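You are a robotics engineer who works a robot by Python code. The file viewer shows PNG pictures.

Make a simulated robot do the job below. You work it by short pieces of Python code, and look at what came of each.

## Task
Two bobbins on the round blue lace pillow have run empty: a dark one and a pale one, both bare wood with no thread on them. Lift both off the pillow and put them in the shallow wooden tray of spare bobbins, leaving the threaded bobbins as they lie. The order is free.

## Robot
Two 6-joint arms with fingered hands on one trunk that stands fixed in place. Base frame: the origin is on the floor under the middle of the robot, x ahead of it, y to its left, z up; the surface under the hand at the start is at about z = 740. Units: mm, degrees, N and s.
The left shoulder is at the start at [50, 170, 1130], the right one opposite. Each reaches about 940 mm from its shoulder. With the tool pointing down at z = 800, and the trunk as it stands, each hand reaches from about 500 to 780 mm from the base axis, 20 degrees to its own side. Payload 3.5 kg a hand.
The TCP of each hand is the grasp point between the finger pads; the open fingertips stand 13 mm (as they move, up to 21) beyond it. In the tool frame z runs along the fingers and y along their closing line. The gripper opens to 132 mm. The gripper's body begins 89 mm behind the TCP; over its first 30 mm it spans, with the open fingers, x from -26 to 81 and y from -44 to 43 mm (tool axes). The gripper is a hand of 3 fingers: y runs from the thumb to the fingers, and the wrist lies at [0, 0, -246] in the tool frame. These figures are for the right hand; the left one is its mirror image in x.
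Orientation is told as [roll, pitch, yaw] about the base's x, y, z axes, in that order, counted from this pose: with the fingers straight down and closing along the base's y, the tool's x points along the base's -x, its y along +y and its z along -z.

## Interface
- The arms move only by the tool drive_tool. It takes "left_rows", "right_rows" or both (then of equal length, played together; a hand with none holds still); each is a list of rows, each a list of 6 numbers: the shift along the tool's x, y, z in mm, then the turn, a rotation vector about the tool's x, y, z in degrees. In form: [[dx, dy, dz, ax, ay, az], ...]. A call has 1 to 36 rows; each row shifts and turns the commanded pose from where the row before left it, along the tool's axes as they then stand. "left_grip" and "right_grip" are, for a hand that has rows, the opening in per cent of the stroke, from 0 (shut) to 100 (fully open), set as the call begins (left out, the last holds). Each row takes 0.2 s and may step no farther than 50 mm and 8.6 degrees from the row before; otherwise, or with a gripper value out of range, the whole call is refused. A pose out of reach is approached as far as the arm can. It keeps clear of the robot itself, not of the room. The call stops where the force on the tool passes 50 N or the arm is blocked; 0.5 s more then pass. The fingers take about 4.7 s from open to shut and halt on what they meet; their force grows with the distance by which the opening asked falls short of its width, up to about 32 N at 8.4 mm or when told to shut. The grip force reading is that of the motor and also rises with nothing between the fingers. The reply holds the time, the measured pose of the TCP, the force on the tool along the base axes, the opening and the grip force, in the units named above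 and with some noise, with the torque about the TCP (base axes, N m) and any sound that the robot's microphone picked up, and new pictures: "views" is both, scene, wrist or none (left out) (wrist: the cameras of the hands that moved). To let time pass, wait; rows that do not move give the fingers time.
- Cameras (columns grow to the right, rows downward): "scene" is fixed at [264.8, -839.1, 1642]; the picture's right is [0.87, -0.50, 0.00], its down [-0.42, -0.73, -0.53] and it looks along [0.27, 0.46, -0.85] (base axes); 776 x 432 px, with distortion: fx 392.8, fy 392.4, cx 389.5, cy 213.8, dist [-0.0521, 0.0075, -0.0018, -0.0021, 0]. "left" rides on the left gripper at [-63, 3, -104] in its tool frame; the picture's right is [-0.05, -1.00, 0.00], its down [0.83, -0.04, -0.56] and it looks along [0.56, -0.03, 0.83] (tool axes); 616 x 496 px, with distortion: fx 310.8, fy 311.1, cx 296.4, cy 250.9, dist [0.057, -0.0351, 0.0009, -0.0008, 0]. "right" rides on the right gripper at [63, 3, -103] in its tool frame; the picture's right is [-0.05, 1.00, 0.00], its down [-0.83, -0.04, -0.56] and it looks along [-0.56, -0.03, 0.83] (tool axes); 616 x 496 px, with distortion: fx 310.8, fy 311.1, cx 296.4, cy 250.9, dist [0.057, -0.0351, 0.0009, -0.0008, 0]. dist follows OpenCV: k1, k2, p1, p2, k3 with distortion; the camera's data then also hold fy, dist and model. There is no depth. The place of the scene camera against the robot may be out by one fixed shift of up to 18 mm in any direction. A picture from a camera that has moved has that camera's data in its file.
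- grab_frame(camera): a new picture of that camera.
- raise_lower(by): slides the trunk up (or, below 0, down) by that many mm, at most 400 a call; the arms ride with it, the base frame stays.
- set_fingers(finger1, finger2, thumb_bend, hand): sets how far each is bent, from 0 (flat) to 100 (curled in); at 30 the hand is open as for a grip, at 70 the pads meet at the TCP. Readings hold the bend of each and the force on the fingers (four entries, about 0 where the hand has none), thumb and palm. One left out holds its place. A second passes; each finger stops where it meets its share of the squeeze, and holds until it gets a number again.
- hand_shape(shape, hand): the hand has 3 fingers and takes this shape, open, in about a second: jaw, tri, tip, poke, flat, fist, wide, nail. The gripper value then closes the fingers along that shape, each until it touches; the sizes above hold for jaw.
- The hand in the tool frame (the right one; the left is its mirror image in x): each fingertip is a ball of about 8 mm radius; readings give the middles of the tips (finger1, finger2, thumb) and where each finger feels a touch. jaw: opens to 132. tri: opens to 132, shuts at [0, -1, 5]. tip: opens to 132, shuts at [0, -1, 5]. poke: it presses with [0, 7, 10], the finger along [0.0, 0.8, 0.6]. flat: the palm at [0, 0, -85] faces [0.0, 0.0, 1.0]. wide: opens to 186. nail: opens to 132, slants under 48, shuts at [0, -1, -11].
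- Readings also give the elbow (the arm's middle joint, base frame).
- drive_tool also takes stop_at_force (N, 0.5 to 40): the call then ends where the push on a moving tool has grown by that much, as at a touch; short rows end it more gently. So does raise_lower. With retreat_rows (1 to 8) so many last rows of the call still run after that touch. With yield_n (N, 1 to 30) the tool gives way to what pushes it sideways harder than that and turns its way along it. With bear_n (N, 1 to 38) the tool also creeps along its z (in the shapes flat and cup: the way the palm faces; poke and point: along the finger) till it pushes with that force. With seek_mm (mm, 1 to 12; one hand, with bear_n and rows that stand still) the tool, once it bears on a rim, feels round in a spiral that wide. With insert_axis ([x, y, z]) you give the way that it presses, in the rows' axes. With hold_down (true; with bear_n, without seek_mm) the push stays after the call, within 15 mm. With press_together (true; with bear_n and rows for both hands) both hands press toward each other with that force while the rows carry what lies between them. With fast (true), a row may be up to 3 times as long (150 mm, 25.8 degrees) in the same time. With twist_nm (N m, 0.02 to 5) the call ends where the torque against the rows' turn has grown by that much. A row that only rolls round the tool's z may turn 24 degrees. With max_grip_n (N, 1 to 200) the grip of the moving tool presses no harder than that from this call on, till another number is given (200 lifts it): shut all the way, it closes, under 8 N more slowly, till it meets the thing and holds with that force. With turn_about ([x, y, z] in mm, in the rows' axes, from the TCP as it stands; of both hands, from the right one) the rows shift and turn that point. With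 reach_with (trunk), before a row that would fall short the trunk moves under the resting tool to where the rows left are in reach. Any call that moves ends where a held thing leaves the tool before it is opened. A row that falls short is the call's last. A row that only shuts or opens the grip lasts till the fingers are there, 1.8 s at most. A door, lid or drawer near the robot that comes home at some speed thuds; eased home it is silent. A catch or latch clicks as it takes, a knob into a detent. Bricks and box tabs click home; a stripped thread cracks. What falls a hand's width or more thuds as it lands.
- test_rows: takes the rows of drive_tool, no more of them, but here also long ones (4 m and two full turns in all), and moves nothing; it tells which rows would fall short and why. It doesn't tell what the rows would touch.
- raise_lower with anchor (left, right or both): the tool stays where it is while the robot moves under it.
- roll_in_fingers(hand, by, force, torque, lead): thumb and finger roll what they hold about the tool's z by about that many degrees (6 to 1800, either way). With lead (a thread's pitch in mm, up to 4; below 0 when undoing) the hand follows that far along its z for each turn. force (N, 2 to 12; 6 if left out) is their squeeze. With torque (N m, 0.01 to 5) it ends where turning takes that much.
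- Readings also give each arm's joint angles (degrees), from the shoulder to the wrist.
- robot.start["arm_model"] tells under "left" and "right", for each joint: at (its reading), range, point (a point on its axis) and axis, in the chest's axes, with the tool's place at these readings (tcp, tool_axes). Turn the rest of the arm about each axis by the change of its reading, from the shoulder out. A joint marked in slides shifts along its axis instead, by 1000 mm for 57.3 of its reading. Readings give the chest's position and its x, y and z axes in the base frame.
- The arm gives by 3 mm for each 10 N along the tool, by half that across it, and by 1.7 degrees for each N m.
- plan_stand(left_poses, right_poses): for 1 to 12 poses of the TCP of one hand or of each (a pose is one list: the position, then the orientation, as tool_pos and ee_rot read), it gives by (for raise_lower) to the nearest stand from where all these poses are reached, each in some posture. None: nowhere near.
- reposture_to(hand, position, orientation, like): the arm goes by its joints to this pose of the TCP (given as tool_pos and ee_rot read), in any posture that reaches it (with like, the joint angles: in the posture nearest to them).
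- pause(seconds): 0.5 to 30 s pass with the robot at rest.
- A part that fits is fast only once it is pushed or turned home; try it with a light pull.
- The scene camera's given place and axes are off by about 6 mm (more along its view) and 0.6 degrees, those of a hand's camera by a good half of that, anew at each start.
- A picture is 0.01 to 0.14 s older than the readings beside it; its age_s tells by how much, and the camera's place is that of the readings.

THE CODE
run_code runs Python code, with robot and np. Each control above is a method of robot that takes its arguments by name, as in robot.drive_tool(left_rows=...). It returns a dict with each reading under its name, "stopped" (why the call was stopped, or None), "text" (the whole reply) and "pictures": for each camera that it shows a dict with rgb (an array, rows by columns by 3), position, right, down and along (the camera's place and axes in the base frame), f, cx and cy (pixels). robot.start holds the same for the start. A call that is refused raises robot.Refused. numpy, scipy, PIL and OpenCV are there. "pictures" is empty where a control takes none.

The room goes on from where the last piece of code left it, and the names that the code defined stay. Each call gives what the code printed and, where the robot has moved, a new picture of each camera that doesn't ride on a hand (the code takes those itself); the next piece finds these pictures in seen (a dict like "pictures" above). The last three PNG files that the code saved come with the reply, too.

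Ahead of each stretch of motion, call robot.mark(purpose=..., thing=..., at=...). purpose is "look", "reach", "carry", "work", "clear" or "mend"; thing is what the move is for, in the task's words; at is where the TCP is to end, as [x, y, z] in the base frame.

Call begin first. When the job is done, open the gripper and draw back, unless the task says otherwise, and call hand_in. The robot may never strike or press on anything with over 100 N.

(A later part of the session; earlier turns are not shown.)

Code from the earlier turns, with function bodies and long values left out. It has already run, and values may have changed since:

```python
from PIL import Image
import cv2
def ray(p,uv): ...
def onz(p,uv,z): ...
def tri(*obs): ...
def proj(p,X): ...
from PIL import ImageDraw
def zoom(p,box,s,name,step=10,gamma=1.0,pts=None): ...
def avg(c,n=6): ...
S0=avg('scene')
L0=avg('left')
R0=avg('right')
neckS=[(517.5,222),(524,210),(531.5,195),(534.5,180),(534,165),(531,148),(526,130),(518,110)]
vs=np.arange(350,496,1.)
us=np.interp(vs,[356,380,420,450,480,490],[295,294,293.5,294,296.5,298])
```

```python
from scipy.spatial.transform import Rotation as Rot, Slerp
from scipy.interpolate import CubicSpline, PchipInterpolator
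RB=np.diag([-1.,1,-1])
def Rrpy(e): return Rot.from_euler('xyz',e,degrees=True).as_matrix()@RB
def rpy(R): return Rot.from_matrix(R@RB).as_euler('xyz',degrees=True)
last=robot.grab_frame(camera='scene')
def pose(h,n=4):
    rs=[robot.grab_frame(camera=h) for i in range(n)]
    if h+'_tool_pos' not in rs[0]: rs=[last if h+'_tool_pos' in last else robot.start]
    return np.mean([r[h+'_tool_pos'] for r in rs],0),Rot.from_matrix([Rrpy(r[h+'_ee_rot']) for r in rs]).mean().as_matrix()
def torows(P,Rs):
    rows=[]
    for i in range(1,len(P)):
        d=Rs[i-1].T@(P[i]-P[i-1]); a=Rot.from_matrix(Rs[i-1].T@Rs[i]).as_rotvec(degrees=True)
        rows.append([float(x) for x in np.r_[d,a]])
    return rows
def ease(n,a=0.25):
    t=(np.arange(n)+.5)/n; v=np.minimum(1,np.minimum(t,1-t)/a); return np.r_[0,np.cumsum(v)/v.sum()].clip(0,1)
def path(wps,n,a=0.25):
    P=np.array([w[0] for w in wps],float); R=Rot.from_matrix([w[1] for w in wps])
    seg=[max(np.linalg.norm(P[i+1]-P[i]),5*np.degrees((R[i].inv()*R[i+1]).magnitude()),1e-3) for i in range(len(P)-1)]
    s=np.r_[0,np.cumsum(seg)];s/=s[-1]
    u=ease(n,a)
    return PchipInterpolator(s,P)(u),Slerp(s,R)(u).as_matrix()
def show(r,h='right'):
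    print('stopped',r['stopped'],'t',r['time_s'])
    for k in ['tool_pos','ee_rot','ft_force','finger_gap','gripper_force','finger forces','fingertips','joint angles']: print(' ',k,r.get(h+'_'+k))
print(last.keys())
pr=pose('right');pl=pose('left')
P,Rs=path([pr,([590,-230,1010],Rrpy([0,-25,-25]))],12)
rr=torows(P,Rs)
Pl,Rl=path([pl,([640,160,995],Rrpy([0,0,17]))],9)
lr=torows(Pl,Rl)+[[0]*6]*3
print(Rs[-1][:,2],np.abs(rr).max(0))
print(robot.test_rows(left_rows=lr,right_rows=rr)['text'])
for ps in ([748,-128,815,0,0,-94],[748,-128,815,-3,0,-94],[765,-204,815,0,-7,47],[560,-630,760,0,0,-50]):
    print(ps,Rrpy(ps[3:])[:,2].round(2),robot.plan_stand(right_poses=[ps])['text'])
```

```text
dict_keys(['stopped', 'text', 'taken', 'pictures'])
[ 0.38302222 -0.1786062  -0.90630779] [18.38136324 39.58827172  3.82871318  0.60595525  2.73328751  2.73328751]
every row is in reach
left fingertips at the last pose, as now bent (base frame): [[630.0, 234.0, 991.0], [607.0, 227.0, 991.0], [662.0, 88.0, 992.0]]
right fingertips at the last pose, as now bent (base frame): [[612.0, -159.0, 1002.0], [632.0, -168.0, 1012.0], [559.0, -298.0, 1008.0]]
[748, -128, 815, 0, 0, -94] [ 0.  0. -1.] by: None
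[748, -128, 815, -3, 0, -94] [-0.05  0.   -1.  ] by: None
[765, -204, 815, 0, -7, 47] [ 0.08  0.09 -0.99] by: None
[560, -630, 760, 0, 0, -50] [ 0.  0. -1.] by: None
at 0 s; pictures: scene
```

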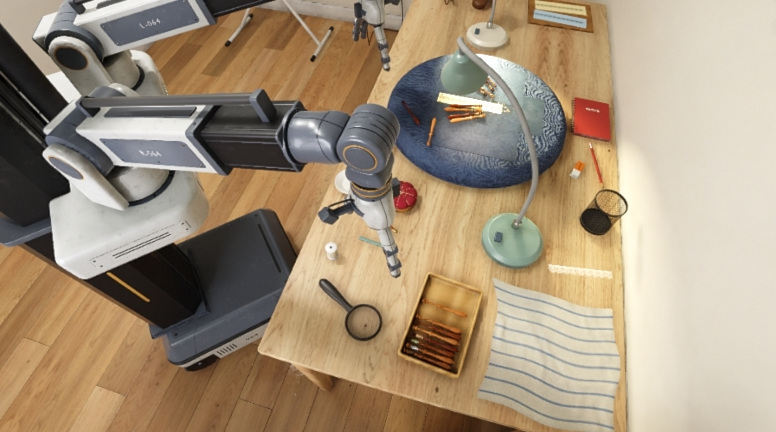

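```python
last=robot.start
def pose(h): return np.array(last[h+'_tool_pos'],float),Rrpy(last[h+'_ee_rot'])
SH=np.array([51.4,-170.4,1131.])
def lean(p,yaw,t,az=None):
    if az is None: az=np.degrees(np.arctan2(p[1]-SH[1],p[0]-SH[0]))
    a=np.radians(az); ax=np.array([np.sin(a),-np.cos(a),0])
    return Rot.from_rotvec(ax*t,degrees=True).as_matrix()@Rrpy([0,0,yaw])
for p,yaw in (([748,-128,815],-94),([765,-204,815],47),([560,-630,760],-50)):
    for t in (0,3,5,7,9,11,13,16):
        R=lean(p,yaw,t); w=np.array(p)-246*R[:,2]
        rows=torows([pr[0],np.array(p,float)],[pr[1],R])
        print(p,t,round(np.linalg.norm(w-SH)),robot.plan_stand(right_poses=[list(p)+[float(x) for x in rpy(R)]])['text'],'|',robot.test_rows(right_rows=rows)['text'].split('right fingertips')[0][:260].replace('\n',' '))
```

```text
[748, -128, 815] 0 701 by: None | right hand would fall short: row 1 (row 1: joint 3 at its end (1 is at the shoulder); short by 6.0 mm and 1.0 degrees; the last pose is in reach with the trunk moved by -50.0 mm; with reach_with the robot looks for a place from which the rows are in reach) 
[748, -128, 815] 3 689 by: None | every row is in reach 
[748, -128, 815] 5 680 by: None | every row is in reach 
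[748, -128, 815] 7 672 by: None | every row is in reach 
[748, -128, 815] 9 663 by: None | every row is in reach 
[748, -128, 815] 11 655 by: -100.0 | right hand would fall short: row 1 (row 1: the arm would meet the other arm; short by 7.0 mm and 1.0 degrees; the last pose is in reach with the trunk moved by -50.0 mm; with reach_with the robot looks for a place from which the rows are in reach) 
[748, -128, 815] 13 647 by: -100.0 | right hand would fall short: row 1 (row 1: the arm would meet the other arm; short by 19.0 mm and 3.0 degrees; the last pose is in reach with the trunk moved by -50.0 mm; with reach_with the robot looks for a place from which the rows are in reach) 
[748, -128, 815] 16 635 by: -100.0 | right hand would fall short: row 1 (row 1: the arm would meet the other arm; short by 24.0 mm and 4.0 degrees; the last pose is in reach with the trunk moved by -50.0 mm; with reach_with the robot looks for a place from which the rows are in reach) 
[765, -204, 815] 0 718 by: None | right hand would fall short: row 1 (row 1: joint 3 at its end (1 is at the shoulder); short by 31.0 mm and 3.0 degrees; no clear posture reaches the last pose from here; it does with the tool turned by [1.0, -30.0, 0.0] degrees about the base axes; with reach_
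[765, -204, 815] 3 705 by: None | right hand would fall short: row 1 (row 1: joint 3 at its end (1 is at the shoulder); short by 12.0 mm and 1.0 degrees; no clear posture reaches the last pose from here; it does with the tool turned by [1.0, -15.0, 0.0] degrees about the base axes; with reach_
[765, -204, 815] 5 697 by: None | every row is in reach 
[765, -204, 815] 7 688 by: None | every row is in reach 
[765, -204, 815] 9 680 by: None | every row is in reach 
[765, -204, 815] 11 672 by: None | every row is in reach 
[765, -204, 815] 13 663 by: -100.0 | every row is in reach 
[765, -204, 815] 16 651 by: 0.0 | every row is in reach 
[560, -630, 760] 0 697 by: None | every row is in reach 
[560, -630, 760] 3 684 by: None | every row is in reach 
[560, -630, 760] 5 676 by: None | every row is in reach 
[560, -630, 760] 7 668 by: -100.0 | every row is in reach 
[560, -630, 760] 9 660 by: -100.0 | every row is in reach 
[560, -630, 760] 11 652 by: -100.0 | every row is in reach 
[560, -630, 760] 13 644 by: -100.0 | every row is in reach 
[560, -630, 760] 16 632 by: -100.0 | every row is in reach
at 0 s; pictures: scene
```

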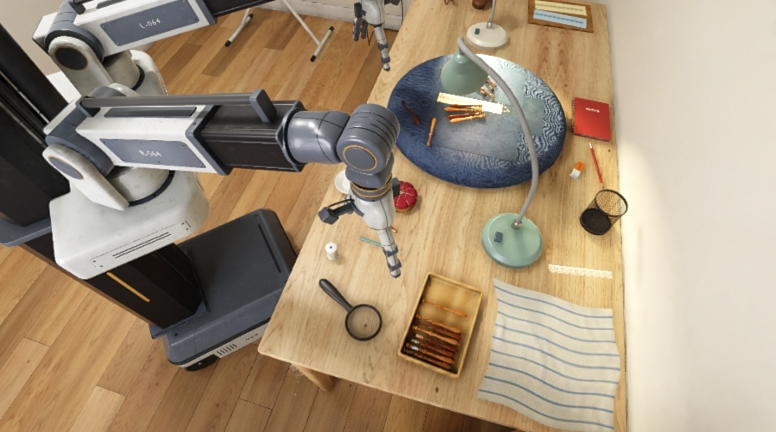

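```python
robot.mark(purpose='reach',thing='dark empty bobbin',at=[590,-230,1010])
r=robot.hand_shape(shape='nail',hand='right'); show(r)
last=robot.drive_tool(left_rows=lr,right_rows=rr)
show(last);show(last,'left')
R1=avg('right')
zoom(R1,(0,0,616,496),2,'a.png',step=50)
```

```text
stopped None t 0.9
  tool_pos [400.2, -542.9, 1025.4]
  ee_rot [0.1, 0.0, 0.0]
  ft_force [-0.4, 0.7, -0.3]
  finger_gap 132.1
  gripper_force 0.0
  finger forces [0.0, 0.1, 0.0, 0.1, 0.0, 0.1]
  fingertips [[12.3, 74.1, 5.3], [-12.0, 73.9, 5.6], [-0.1, -74.5, 3.5]]
  joint angles [46.8, 105.6, 0.0, 6.3, 0.0, -105.7, -136.8]
stopped None t 4.5
  tool_pos [589.3, -229.6, 1010.5]
  ee_rot [-0.2, -24.9, -24.8]
  ft_force [0.6, 0.2, 0.1]
  finger_gap 132.1
  gripper_force 0.0
  finger forces [0.0, 0.0, 0.0, 0.1, 0.1, 0.0]
  fingertips [[12.3, 74.1, 5.3], [-12.0, 73.9, 5.6], [-0.1, -74.5, 3.5]]
  joint angles [2.0, 103.3, 0.0, 2.1, -9.8, -80.2, -67.4]
stopped None t 4.5
  tool_pos [641.0, 159.6, 996.3]
  ee_rot [-0.2, 0.0, 16.6]
  ft_force [0.1, 0.1, 0.1]
  finger_gap 131.9
  gripper_force 0.0
  finger forces [0.0, 0.0, 0.0, 0.0, 0.1, 0.1]
  fingertips [[-11.6, 73.6, 5.8], [11.8, 74.1, 4.5], [0.2, -75.7, 4.6]]
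  joint angles [-0.9, 101.0, 0.0, 10.3, 0.2, -101.0, 107.5]
at 5 s; pictures: scene, a.png
```

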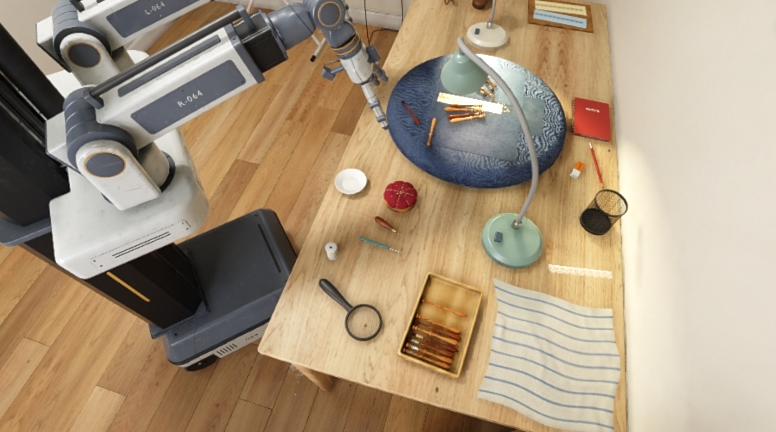

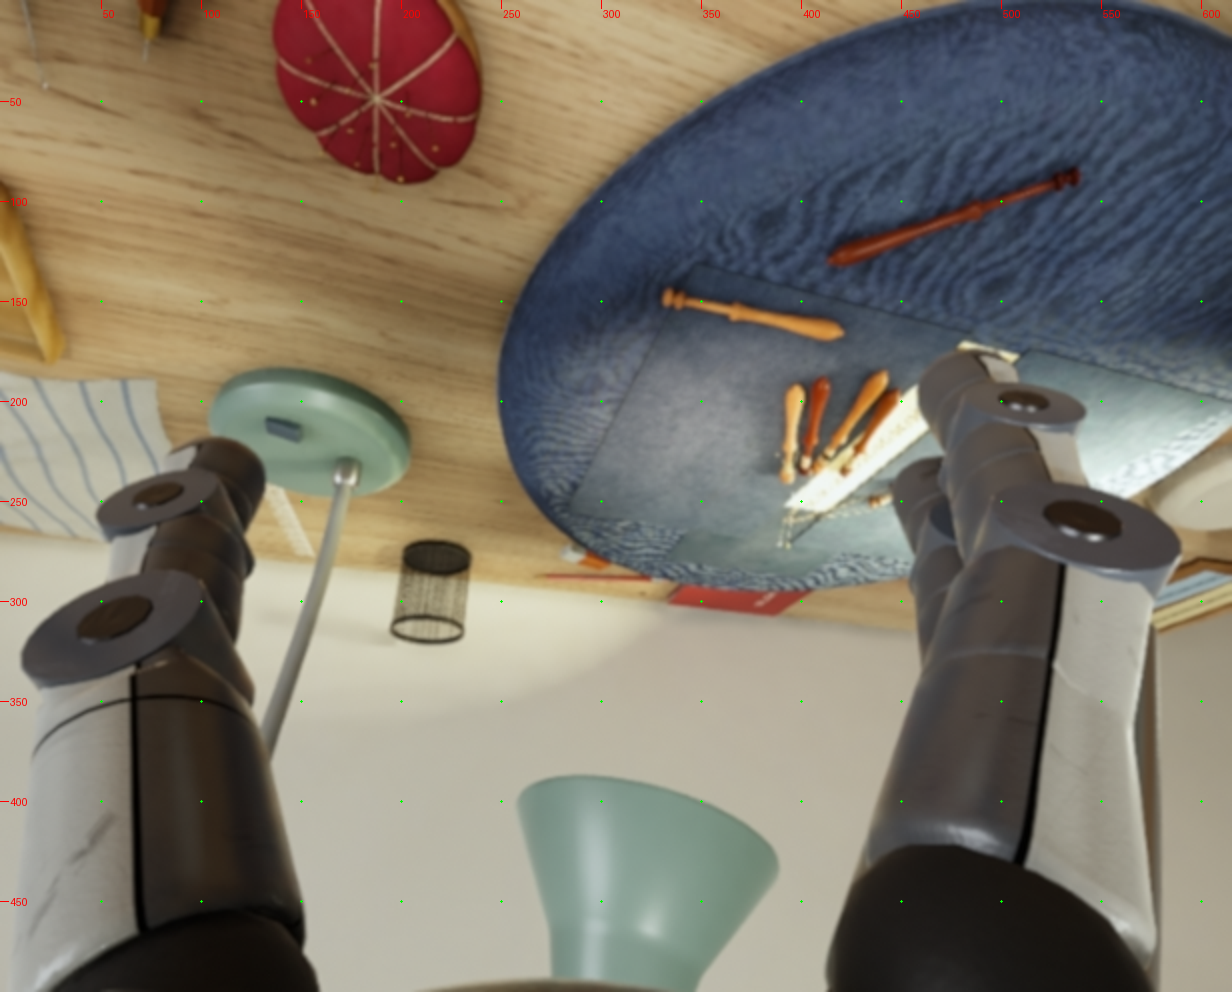

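```python
print('shade rim centre',tri((S0,(464.5,76)),(R1,(323,415))))
c=tri((S0,(464.5,76)),(R1,(323,415)))[0]
o,d1=ray(R1,(258,400));o,d2=ray(R1,(389,432)); print('radius',np.linalg.norm(c-o)*np.sin(np.arccos(d1@d2)/2),o)
print('shade waist',tri((S0,(462.5,65)),(R1,(314,478))))
zoom(R1,(320,70,550,190),6,'a.png')
zoom(R1,(370,170,490,290),9,'b.png')
print('dark head',tri((R1,(537.5,87.5)),(L0,(345.5,14))))
print('dark tip',tri((R1,(413,130)),(L0,(485,35.5))))
print('dark collar',tri((R1,(487,104.5)),(L0,(398.5,22.5))))
print('pale head',tri((R1,(333,148)),(L0,(573,73))))
print('pale collar',tri((R1,(367,155.5)),(L0,(554.5,30))))
print('cloth corner',tri((R1,(346,132)),(L0,(539.5,83))))
print('pincushion',tri((R1,(187.5,49)),(L0,(558.5,213.5))))
```

```text
shade rim centre (array([ 771. , -298.8, 1061.4]), [5.4, 5.4])
radius 53.80101401347391 [ 498.9 -185.9 1076.2]
shade waist (array([ 755.6, -303. , 1100.8]), [4.1, 4.1])
dark head (array([751.2, -65.5, 805. ]), [0.6, 0.6])
dark tip (array([ 743.3, -172.9,  805.4]), [0.5, 0.5])
dark collar (array([ 748.2, -106. ,  804.9]), [0.8, 0.8])
pale head (array([ 723.1, -252.5,  807.2]), [0.9, 0.9])
pale collar (array([ 750.1, -223.1,  808.2]), [0.8, 0.8])
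cloth corner (array([ 714.4, -233.6,  801.5]), [1.7, 1.7])
pincushion (array([ 586.4, -333. ,  776.8]), [1.2, 1.2])
at 5 s; pictures: a.png, b.png
```

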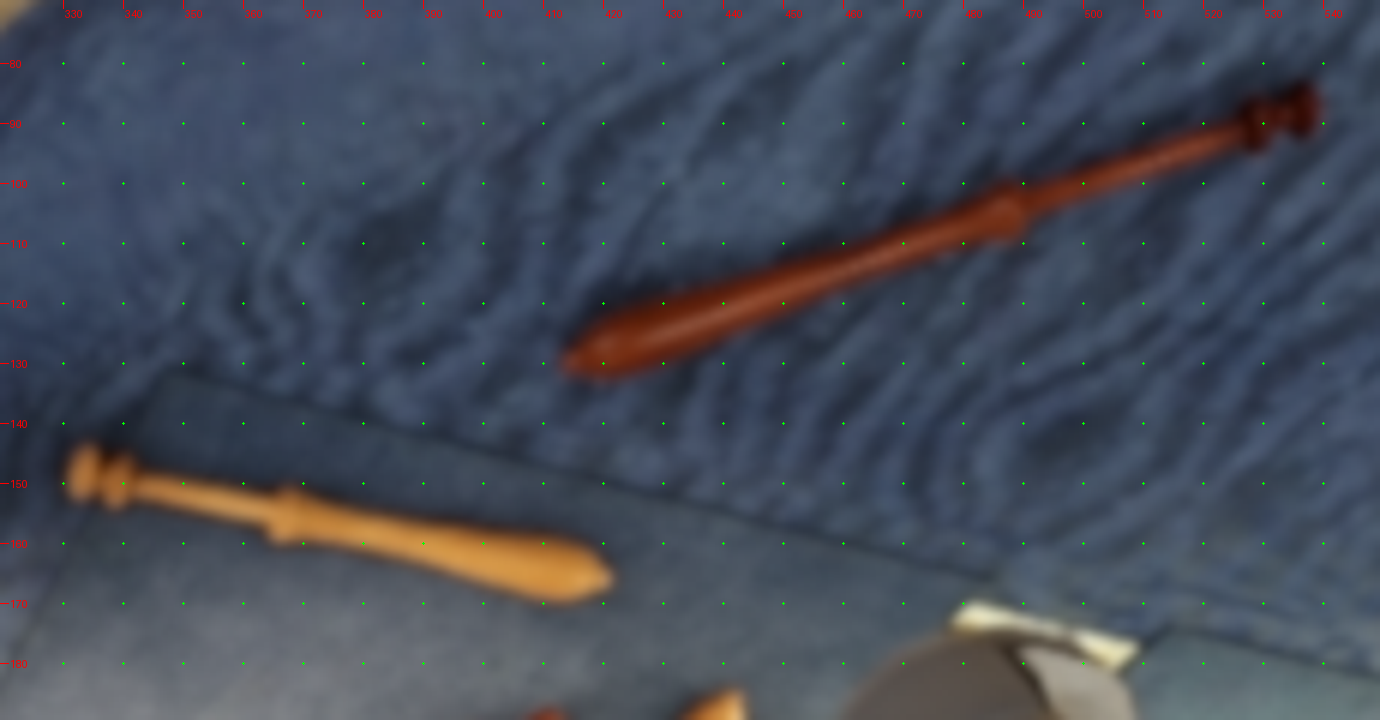

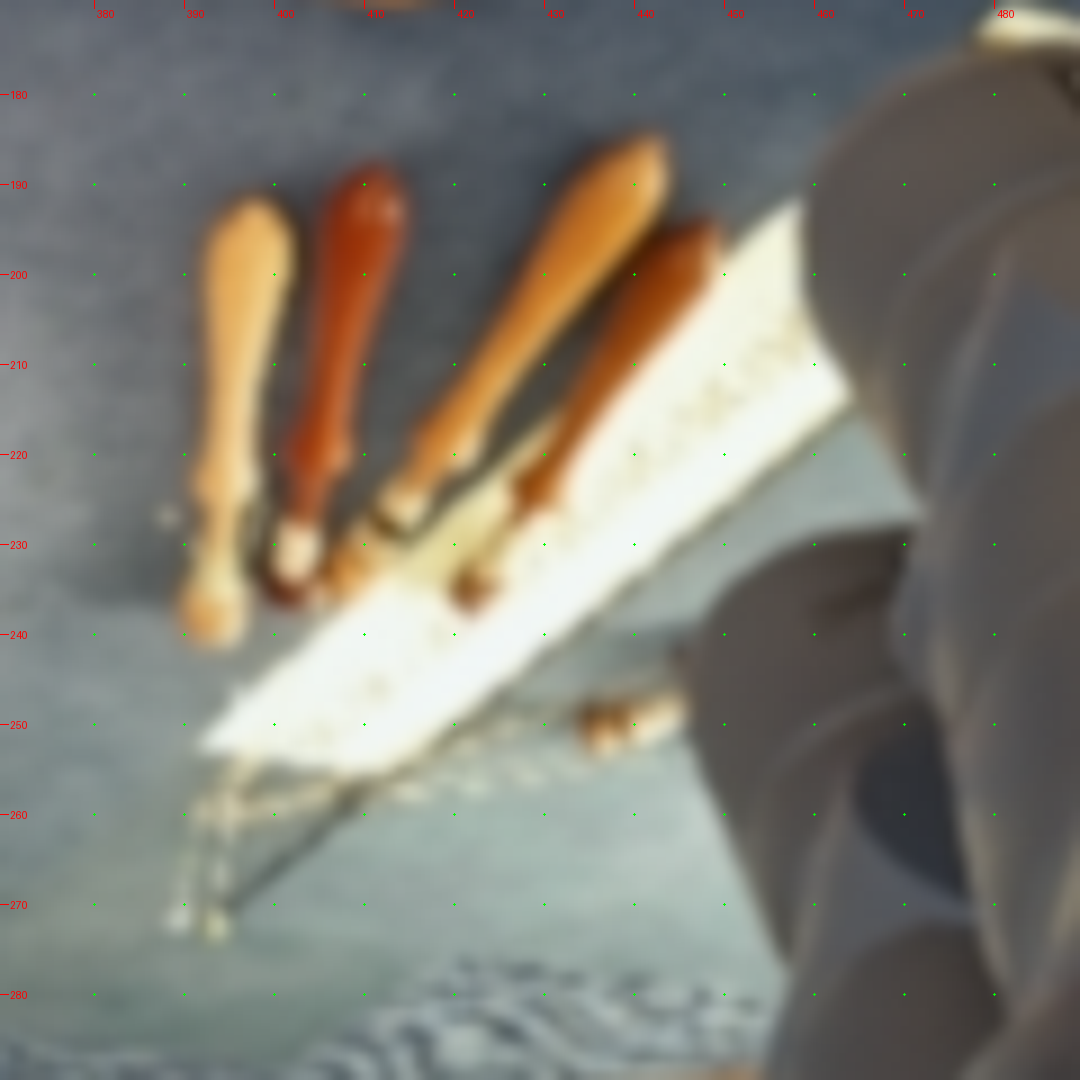

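```python
Dh=np.array([751.2,-65.5,805]);Dt=np.array([743.3,-172.9,805.4])
u=(Dt-Dh)/np.linalg.norm(Dt-Dh); G=Dh+69*u; yaw=np.degrees(np.arctan2(u[1],u[0])); print(G,yaw)
RG=lean(G,yaw,3)
tgt=G-RG[:,2]*40
P,Rs=path([pose('right'),(tgt,RG)],17)
rr=torows(P,Rs)
t=robot.test_rows(right_rows=rr)['text'];print(t)
if t.startswith('every'):
    robot.mark(purpose='reach',thing='dark empty bobbin',at=[float(x) for x in tgt])
    last=robot.drive_tool(right_rows=rr,right_grip=17)
    show(last)
    R2=avg('right')
    zoom(R2,(0,0,616,496),2,'a.png',step=50,pts=proj(R2,[Dh,Dt,G]))
```

```text
[ 746.13829099 -134.31361361  805.25628906] -94.20691762054092
every row is in reach
right fingertips at the last pose, as now bent (base frame): [[819.0, -128.0, 846.0], [817.0, -152.0, 845.0], [670.0, -129.0, 838.0]]
stopped None t 8.2
  tool_pos [742.4, -134.1, 844.8]
  ee_rot [3.2, 0.5, -94.3]
  ft_force [-0.4, -0.2, 0.0]
  finger_gap 21.9
  gripper_force 0.0
  finger forces [0.0, 0.0, 0.0, 0.0, 0.0, 0.1]
  fingertips [[12.2, 18.9, -10.7], [-11.8, 19.6, -10.4], [0.2, -19.8, -11.7]]
  joint angles [-2.9, 86.9, 0.0, 14.9, 0.2, -83.6, 7.1]
at 8 s; pictures: scene, a.png
```

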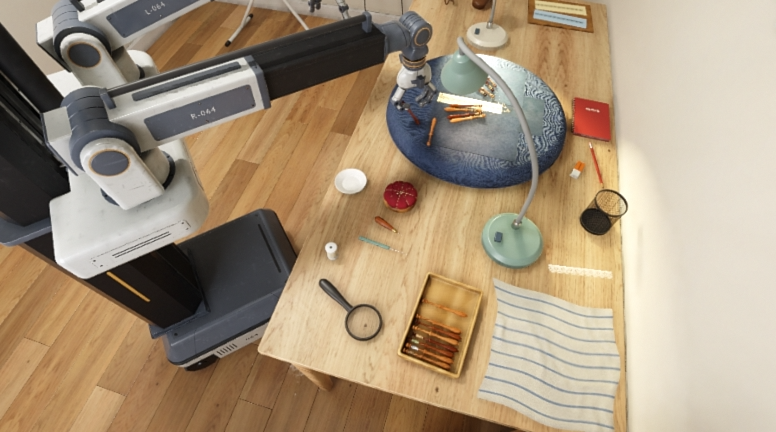

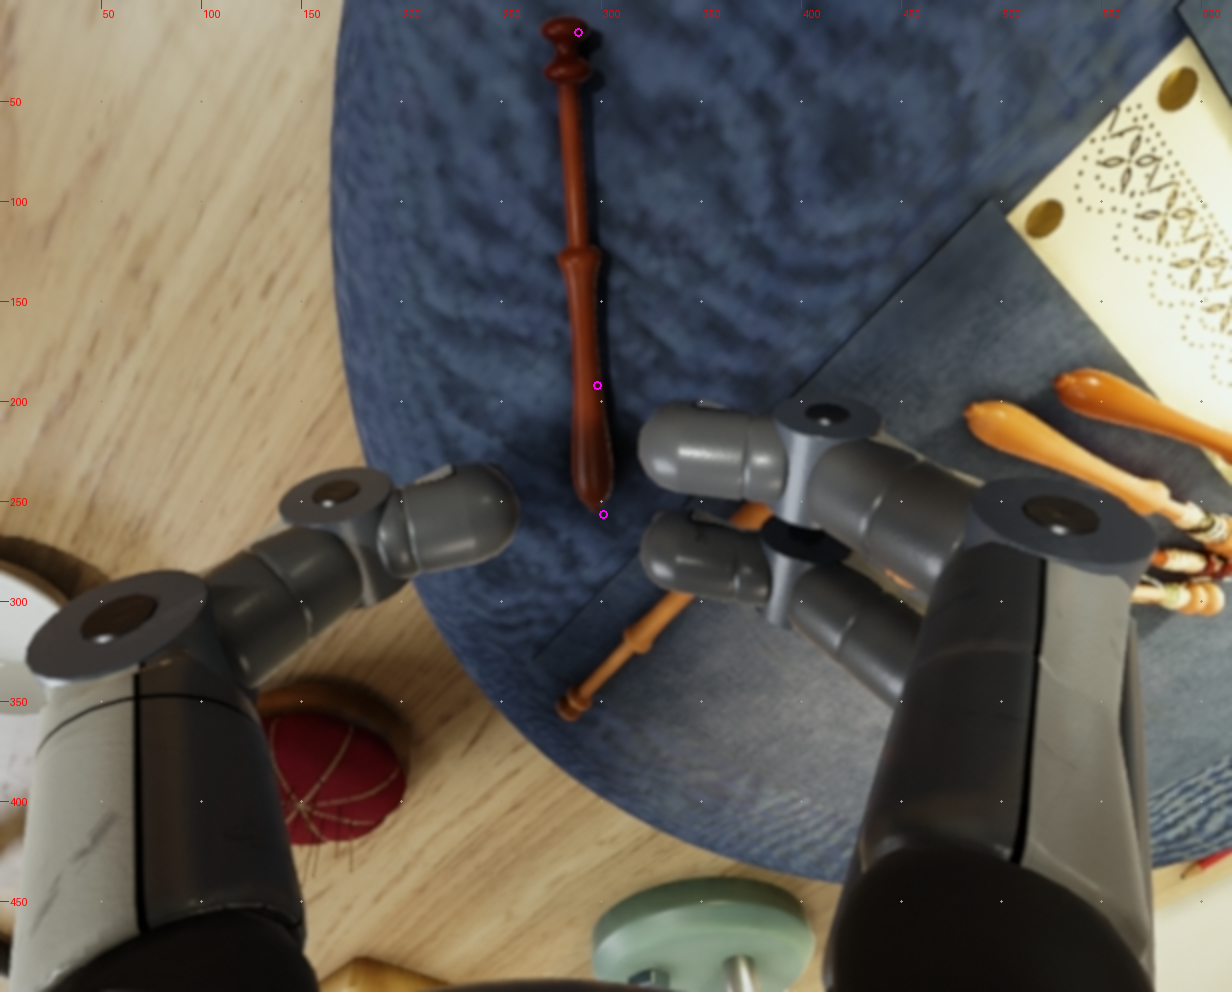

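```python
p,R=pose('right')
tips=[p+R@np.array(t) for t in last['right_fingertips']]
print(proj(R2,tips))
zoom(R2,(130,110,470,330),4,'a.png',pts=proj(R2,tips))
print('dark head',tri((R1,(537,87.5)),(L0,(346,14)),(R2,(282,15))),tri((R1,(537,87.5)),(R2,(282,15))))
print('dark tip',tri((R1,(413,130)),(L0,(485,35.5)),(R2,(296.5,256))),tri((R1,(413,130)),(R2,(296.5,256))))
print('dark collar',tri((R1,(487.5,104.5)),(L0,(398.5,22.5)),(R2,(288.5,128))),tri((R1,(487.5,104.5)),(R2,(288.5,128))))
print('pale head',tri((R1,(333.5,148)),(L0,(573,73)),(R2,(283,354.5))),tri((R1,(333.5,148)),(R2,(283,354.5))))
print('pale collar',tri((R1,(367,155.5)),(L0,(554.5,30)),(R2,(317.5,320))),tri((R1,(367,155.5)),(R2,(317.5,320))))
S2=avg('scene')
zoom(S2,(370,0,500,150),7,'b.png',pts=proj(S2,tips+[p-246*R[:,2]]))
```

```text
[[348.70278913 213.92212044]
 [347.72198747 269.9302453 ]
 [239.96885281 250.08007737]]
dark head (array([750. , -65.7, 805.9]), [1.3, 0.9, 1.5]) (array([749.1, -66.2, 807. ]), [1.2, 1.2])
dark tip (array([ 742.1, -172.5,  806.1]), [1.1, 1.0, 1.7]) (array([ 741.3, -172.5,  806.7]), [1.3, 1.3])
dark collar (array([ 747. , -105.2,  805.9]), [1.6, 0.7, 1.9]) (array([ 746.4, -105.3,  806.6]), [1.7, 1.7])
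pale head (array([ 722.3, -251.5,  807.8]), [1.4, 0.6, 1.5]) (array([ 721.9, -251.5,  808.1]), [1.4, 1.4])
pale collar (array([ 749.2, -222.7,  808.2]), [1.6, 0.6, 1.7]) (array([ 748.7, -222.7,  808.6]), [1.6, 1.6])
at 8 s; pictures: a.png, b.png
```

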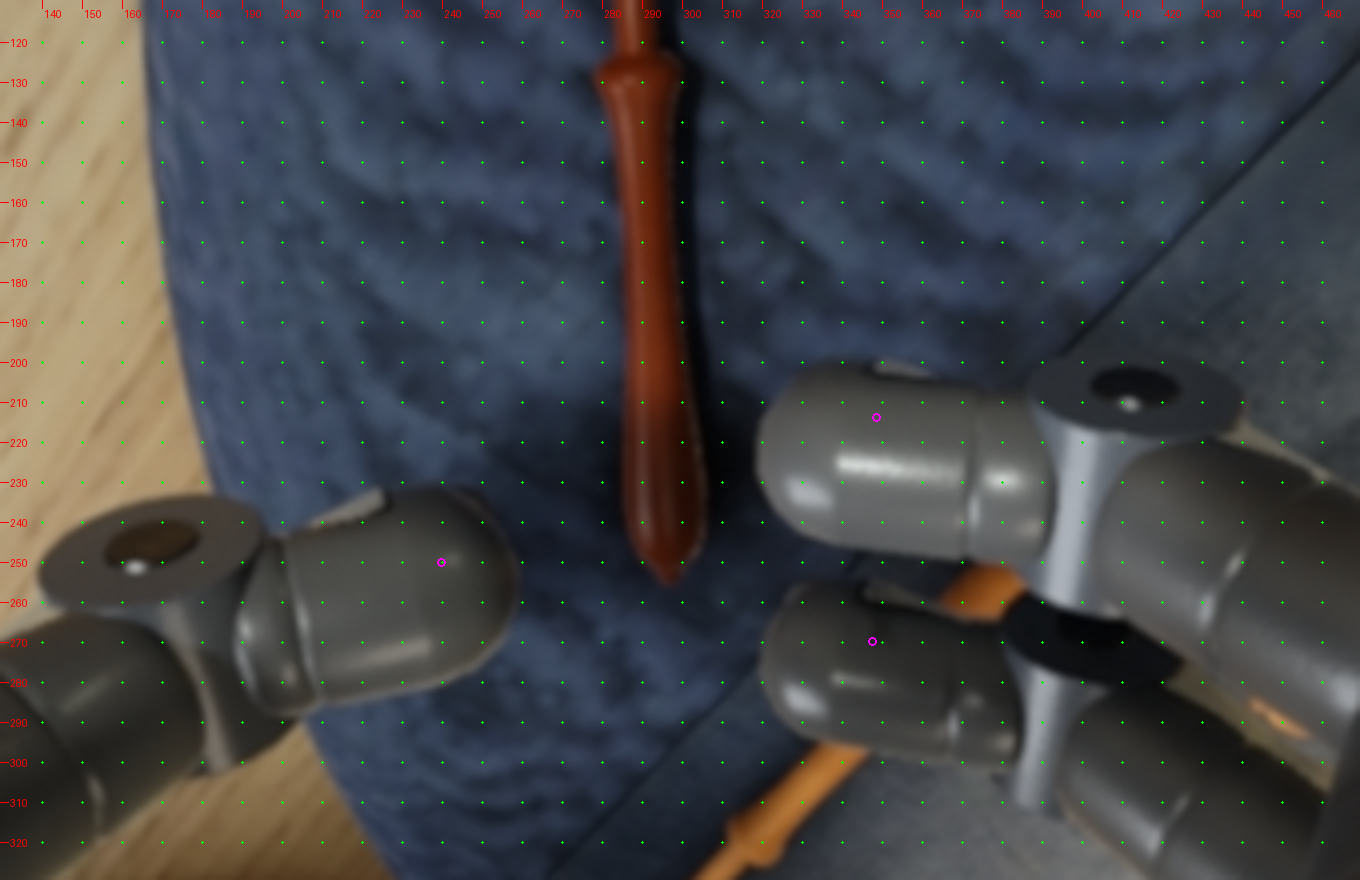

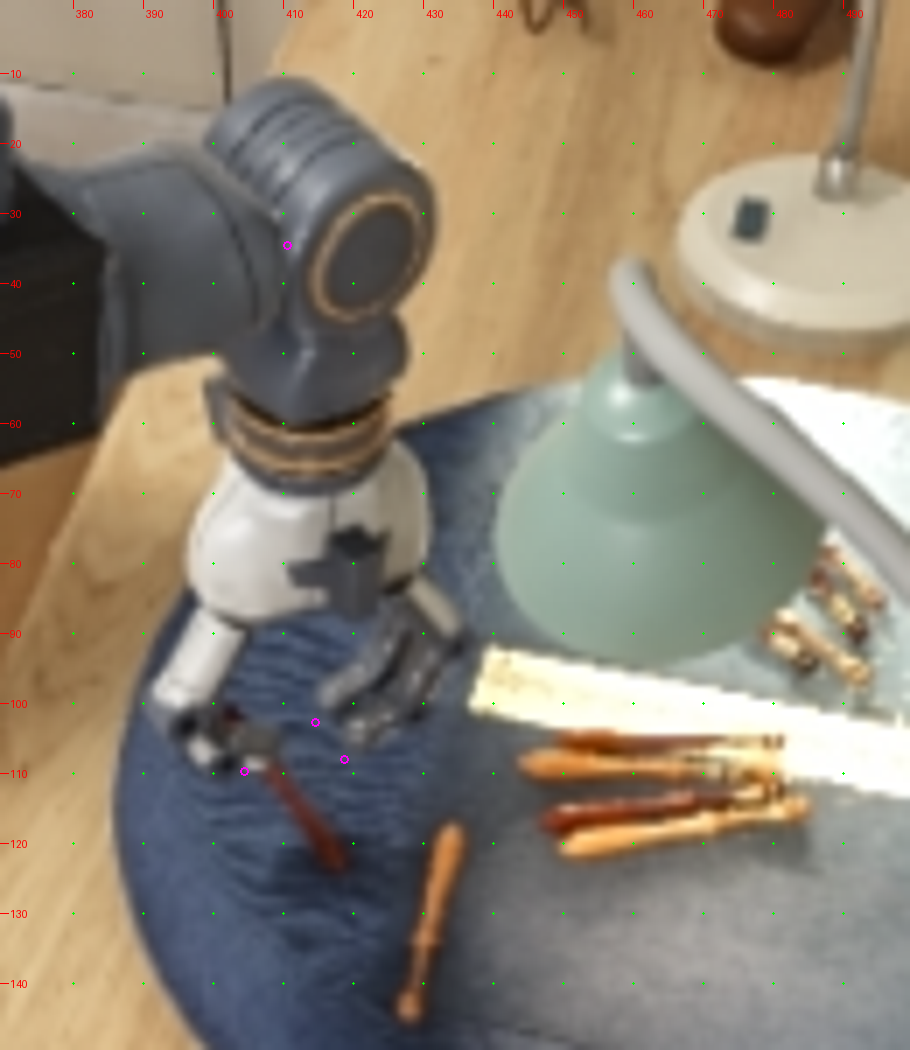

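```python
tgt=np.array([745.9,-133.5,804.])
P,Rs=path([pose('right'),(tgt,RG)],6,a=0.4)
rr=torows(P,Rs)
robot.mark(purpose='reach',thing='dark empty bobbin',at=[746,-133.5,799])
last=robot.drive_tool(right_rows=rr); show(last)
R3=avg('right',2)
zoom(R3,(130,100,470,380),3,'a.png',step=20)
if last['stopped'] is None and abs(last['right_ft_force'][2])<6:
    last=robot.drive_tool(right_rows=[[0]*6]*4,bear_n=3); show(last); print(last['text'][:300])
    R4=avg('right',2)
    zoom(R4,(130,100,470,380),3,'b.png',step=20)
```

```text
stopped None t 9.7
  tool_pos [746.4, -134.5, 804.1]
  ee_rot [3.0, 0.4, -94.3]
  ft_force [-0.7, -0.9, -0.1]
  finger_gap 21.9
  gripper_force 0.1
  finger forces [0.1, 0.0, 0.0, 0.0, 0.0, 0.0]
  fingertips [[12.2, 18.9, -10.7], [-11.8, 19.6, -10.4], [0.2, -19.8, -11.7]]
  joint angles [-2.9, 83.5, 0.0, 15.4, -0.1, -80.5, 7.2]
stopped None t 11.0
  tool_pos [747.5, -134.3, 800.8]
  ee_rot [3.0, 0.4, -94.3]
  ft_force [0.6, 0.1, -0.1]
  finger_gap 21.9
  gripper_force 0.0
  finger forces [0.0, 0.0, 0.0, 0.0, 0.1, 0.1]
  fingertips [[12.2, 18.9, -10.7], [-11.8, 19.6, -10.4], [0.2, -19.8, -11.7]]
  joint angles [-2.9, 83.2, 0.0, 15.4, -0.1, -80.2, 7.2]
time_s: 11.0
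left_tool_pos: [641.0, 159.7, 996.2]
left_ee_rot: [-0.2, 0.0, 16.6]
left_ft_force: [0.1, -1.0, 0.1]
left_mean force: [-0.13, 0.25, -0.16]
left_moment: [-0.02, 0.0, -0.01]
left_finger_gap: 131.9
left_gripper_force: 0.0
left_shape: jaw
left_bend: [30.0, 30.0, 30.0]
left_finger forces: [0.
at 11 s; pictures: scene, a.png, b.png
```

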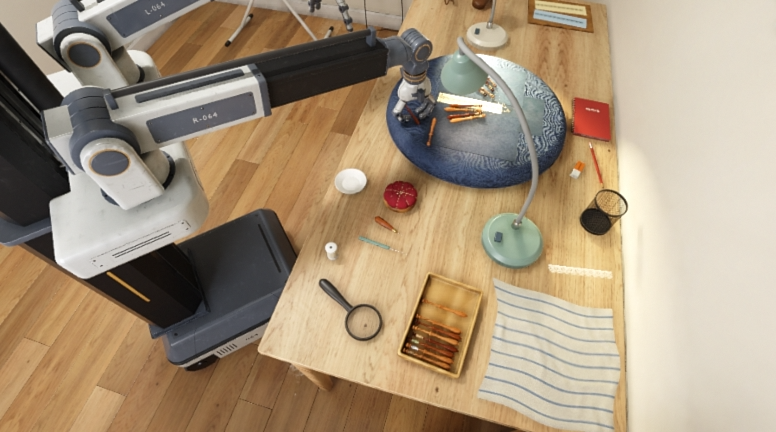

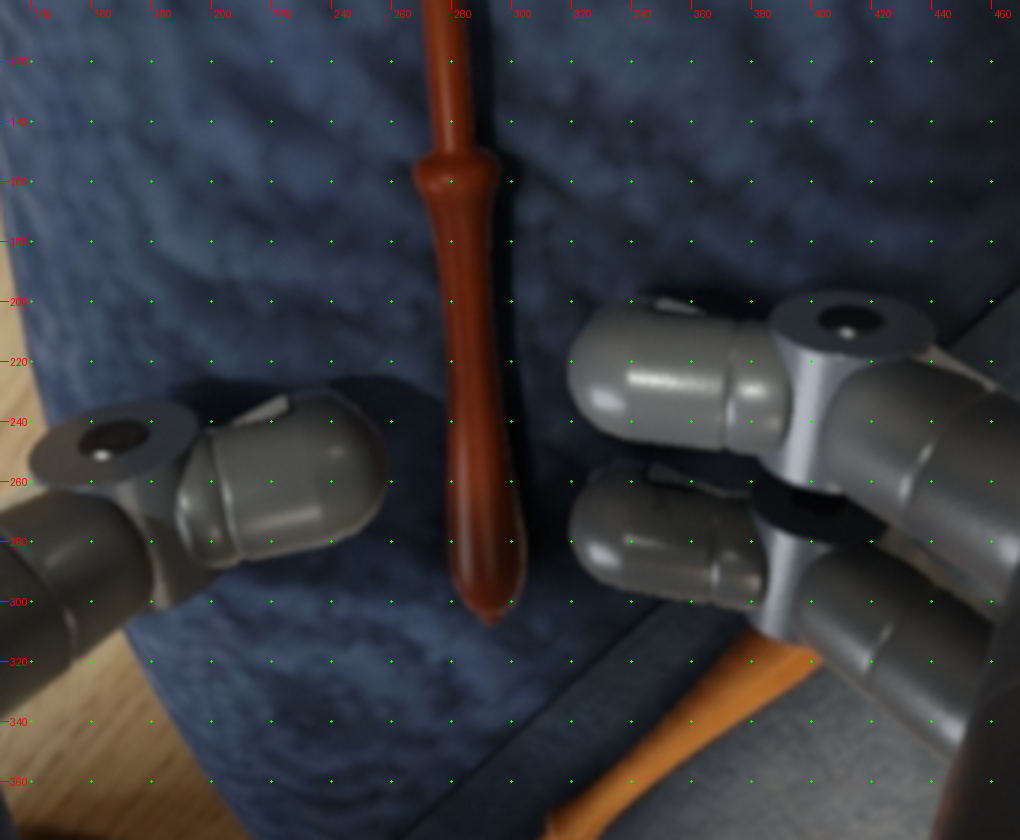

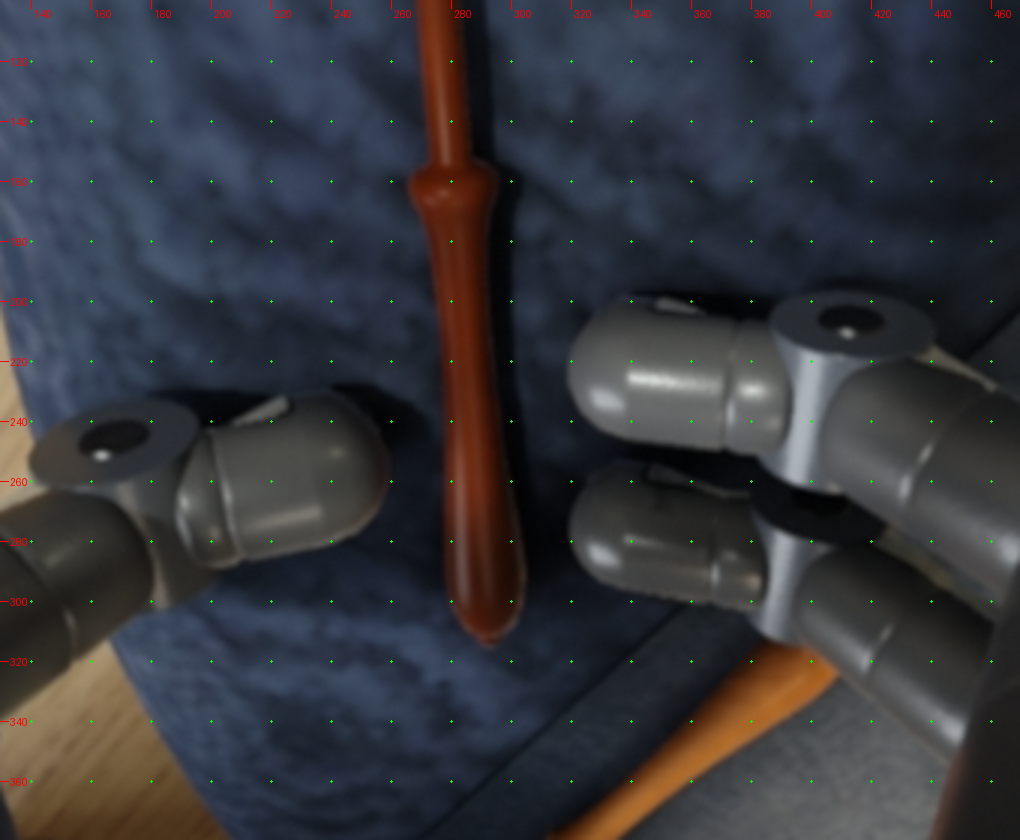

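```python
last=robot.drive_tool(right_rows=[[0]*6]*6,bear_n=3); show(last); print(last.get('right_mean force'))
if last['stopped'] is None and (abs(last['right_ft_force'][2])>1.5 or max(last['right_finger forces'])>0.8):
    last=robot.drive_tool(right_rows=[[0]*6]*6,right_grip=0,max_grip_n=5,bear_n=3); show(last); print(last.get('right_mean force'))
R4=avg('right',2)
zoom(R4,(130,100,470,380),3,'b.png',step=20)
```

```text
stopped None t 12.4
  tool_pos [748.2, -134.7, 797.9]
  ee_rot [3.0, 0.4, -94.3]
  ft_force [0.5, 0.2, 2.4]
  finger_gap 23.2
  gripper_force 0.2
  finger forces [0.0, 0.0, 0.0, 0.0, 2.3, 0.0]
  fingertips [[12.2, 18.9, -10.7], [-11.8, 19.6, -10.4], [-0.1, -20.4, -13.1]]
  joint angles [-2.9, 82.9, 0.0, 15.5, 0.0, -80.0, 7.2]
[0.03, -0.08, 1.19]
stopped None t 15.6
  tool_pos [747.7, -135.5, 795.5]
  ee_rot [3.0, 0.4, -94.3]
  ft_force [0.0, 0.3, 2.2]
  finger_gap 2.7
  gripper_force 5.0
  finger forces [2.4, 2.5, 0.1, 0.1, 5.0, 0.0]
  fingertips [[11.6, 7.5, -11.0], [-11.0, 6.7, -11.2], [0.0, -12.1, -12.8]]
  joint angles [-2.9, 82.7, 0.0, 15.5, 0.0, -79.8, 7.2]
[-0.07, 0.05, 2.25]
at 16 s; pictures: scene, b.png
```

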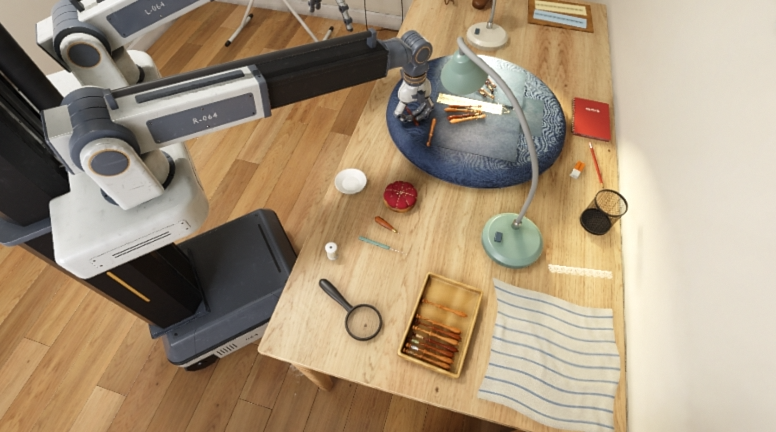

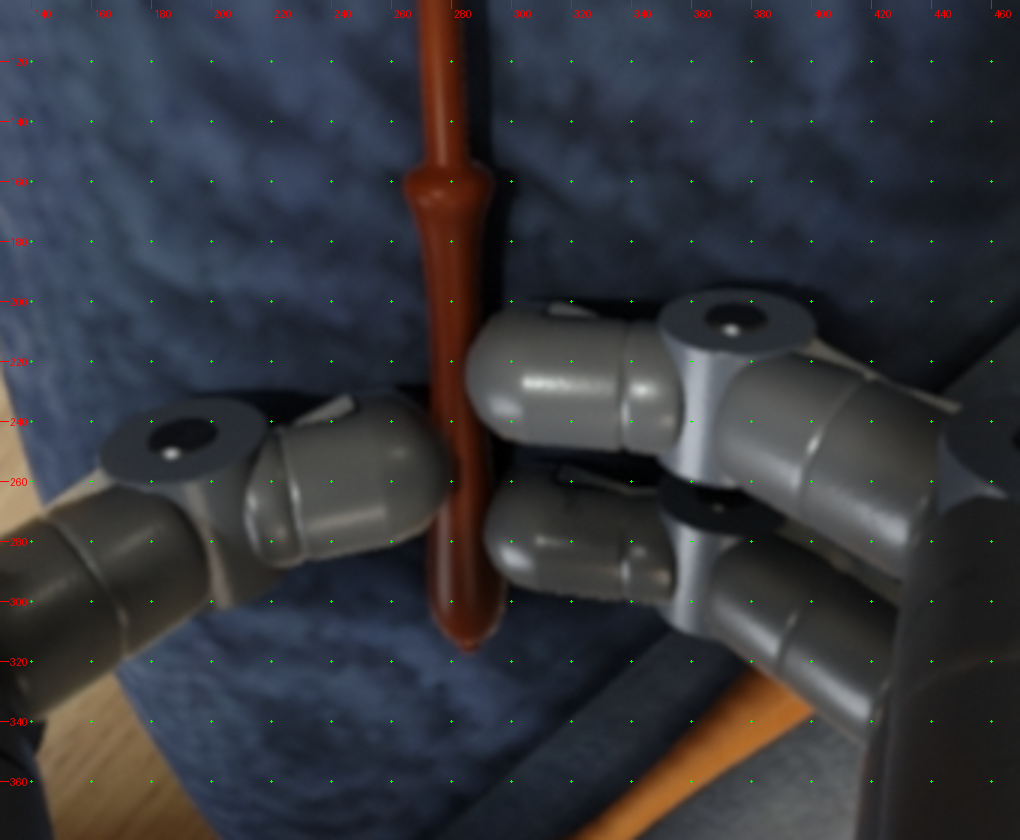

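```python
robot.mark(purpose='carry',thing='dark empty bobbin',at=[746,-135,828])
last=robot.drive_tool(right_rows=[[0,0,-8,0,0,0]]*4); show(last)
R5=avg('right',3)
zoom(R5,(0,0,616,496),2,'a.png',step=20)
print(last['text'][last['text'].find('right_tool_pos'):])
```

```text
stopped None t 16.7
  tool_pos [746.5, -134.7, 825.9]
  ee_rot [3.0, 0.3, -94.3]
  ft_force [-0.2, 0.2, -0.1]
  finger_gap 1.5
  gripper_force 4.9
  finger forces [1.4, 2.4, 0.0, 0.1, 3.6, 0.1]
  fingertips [[11.6, 7.5, -11.0], [-12.3, 6.5, -11.5], [0.0, -12.1, -12.8]]
  joint angles [-2.9, 85.3, 0.0, 15.2, -0.1, -82.2, 7.2]
right_tool_pos: [746.5, -134.7, 825.9]
right_ee_rot: [3.0, 0.3, -94.3]
right_ft_force: [-0.2, 0.2, -0.1]
right_moment: [-0.02, -0.02, 0.01]
right_finger_gap: 1.5
right_gripper_force: 4.9
right_shape: nail
right_bend: [75.0, 75.0, 88.0]
right_finger forces: [1.4, 2.4, 0.0, 0.1, 3.6, 0.1]
right_fingertips: [[11.6, 7.5, -11.0], [-12.3, 6.5, -11.5], [0.0, -12.1, -12.8]]
right_touch: [[15.5, 1.1, -5.1], [-12.3, 0.6, -6.5], [-3.3, -6.6, -6.0]]
right_joint angles: [-2.9, 85.3, 0.0, 15.2, -0.1, -82.2, 7.2]
right_elbow: [632.2, -143.2, 1081.8]
right joints allow a turn about the tool's z of: [160.0, -180.0]
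trunk travel left (down, up): [-615.0, 95.0]
chest position: [1.3, 0.3, 1129.3]
chest axes: [[1.0, 0.0, -0.0012], [0.0, 1.0, 0.0], [0.0012, 0.0, 1.0]]
at 17 s; pictures: scene, a.png
```

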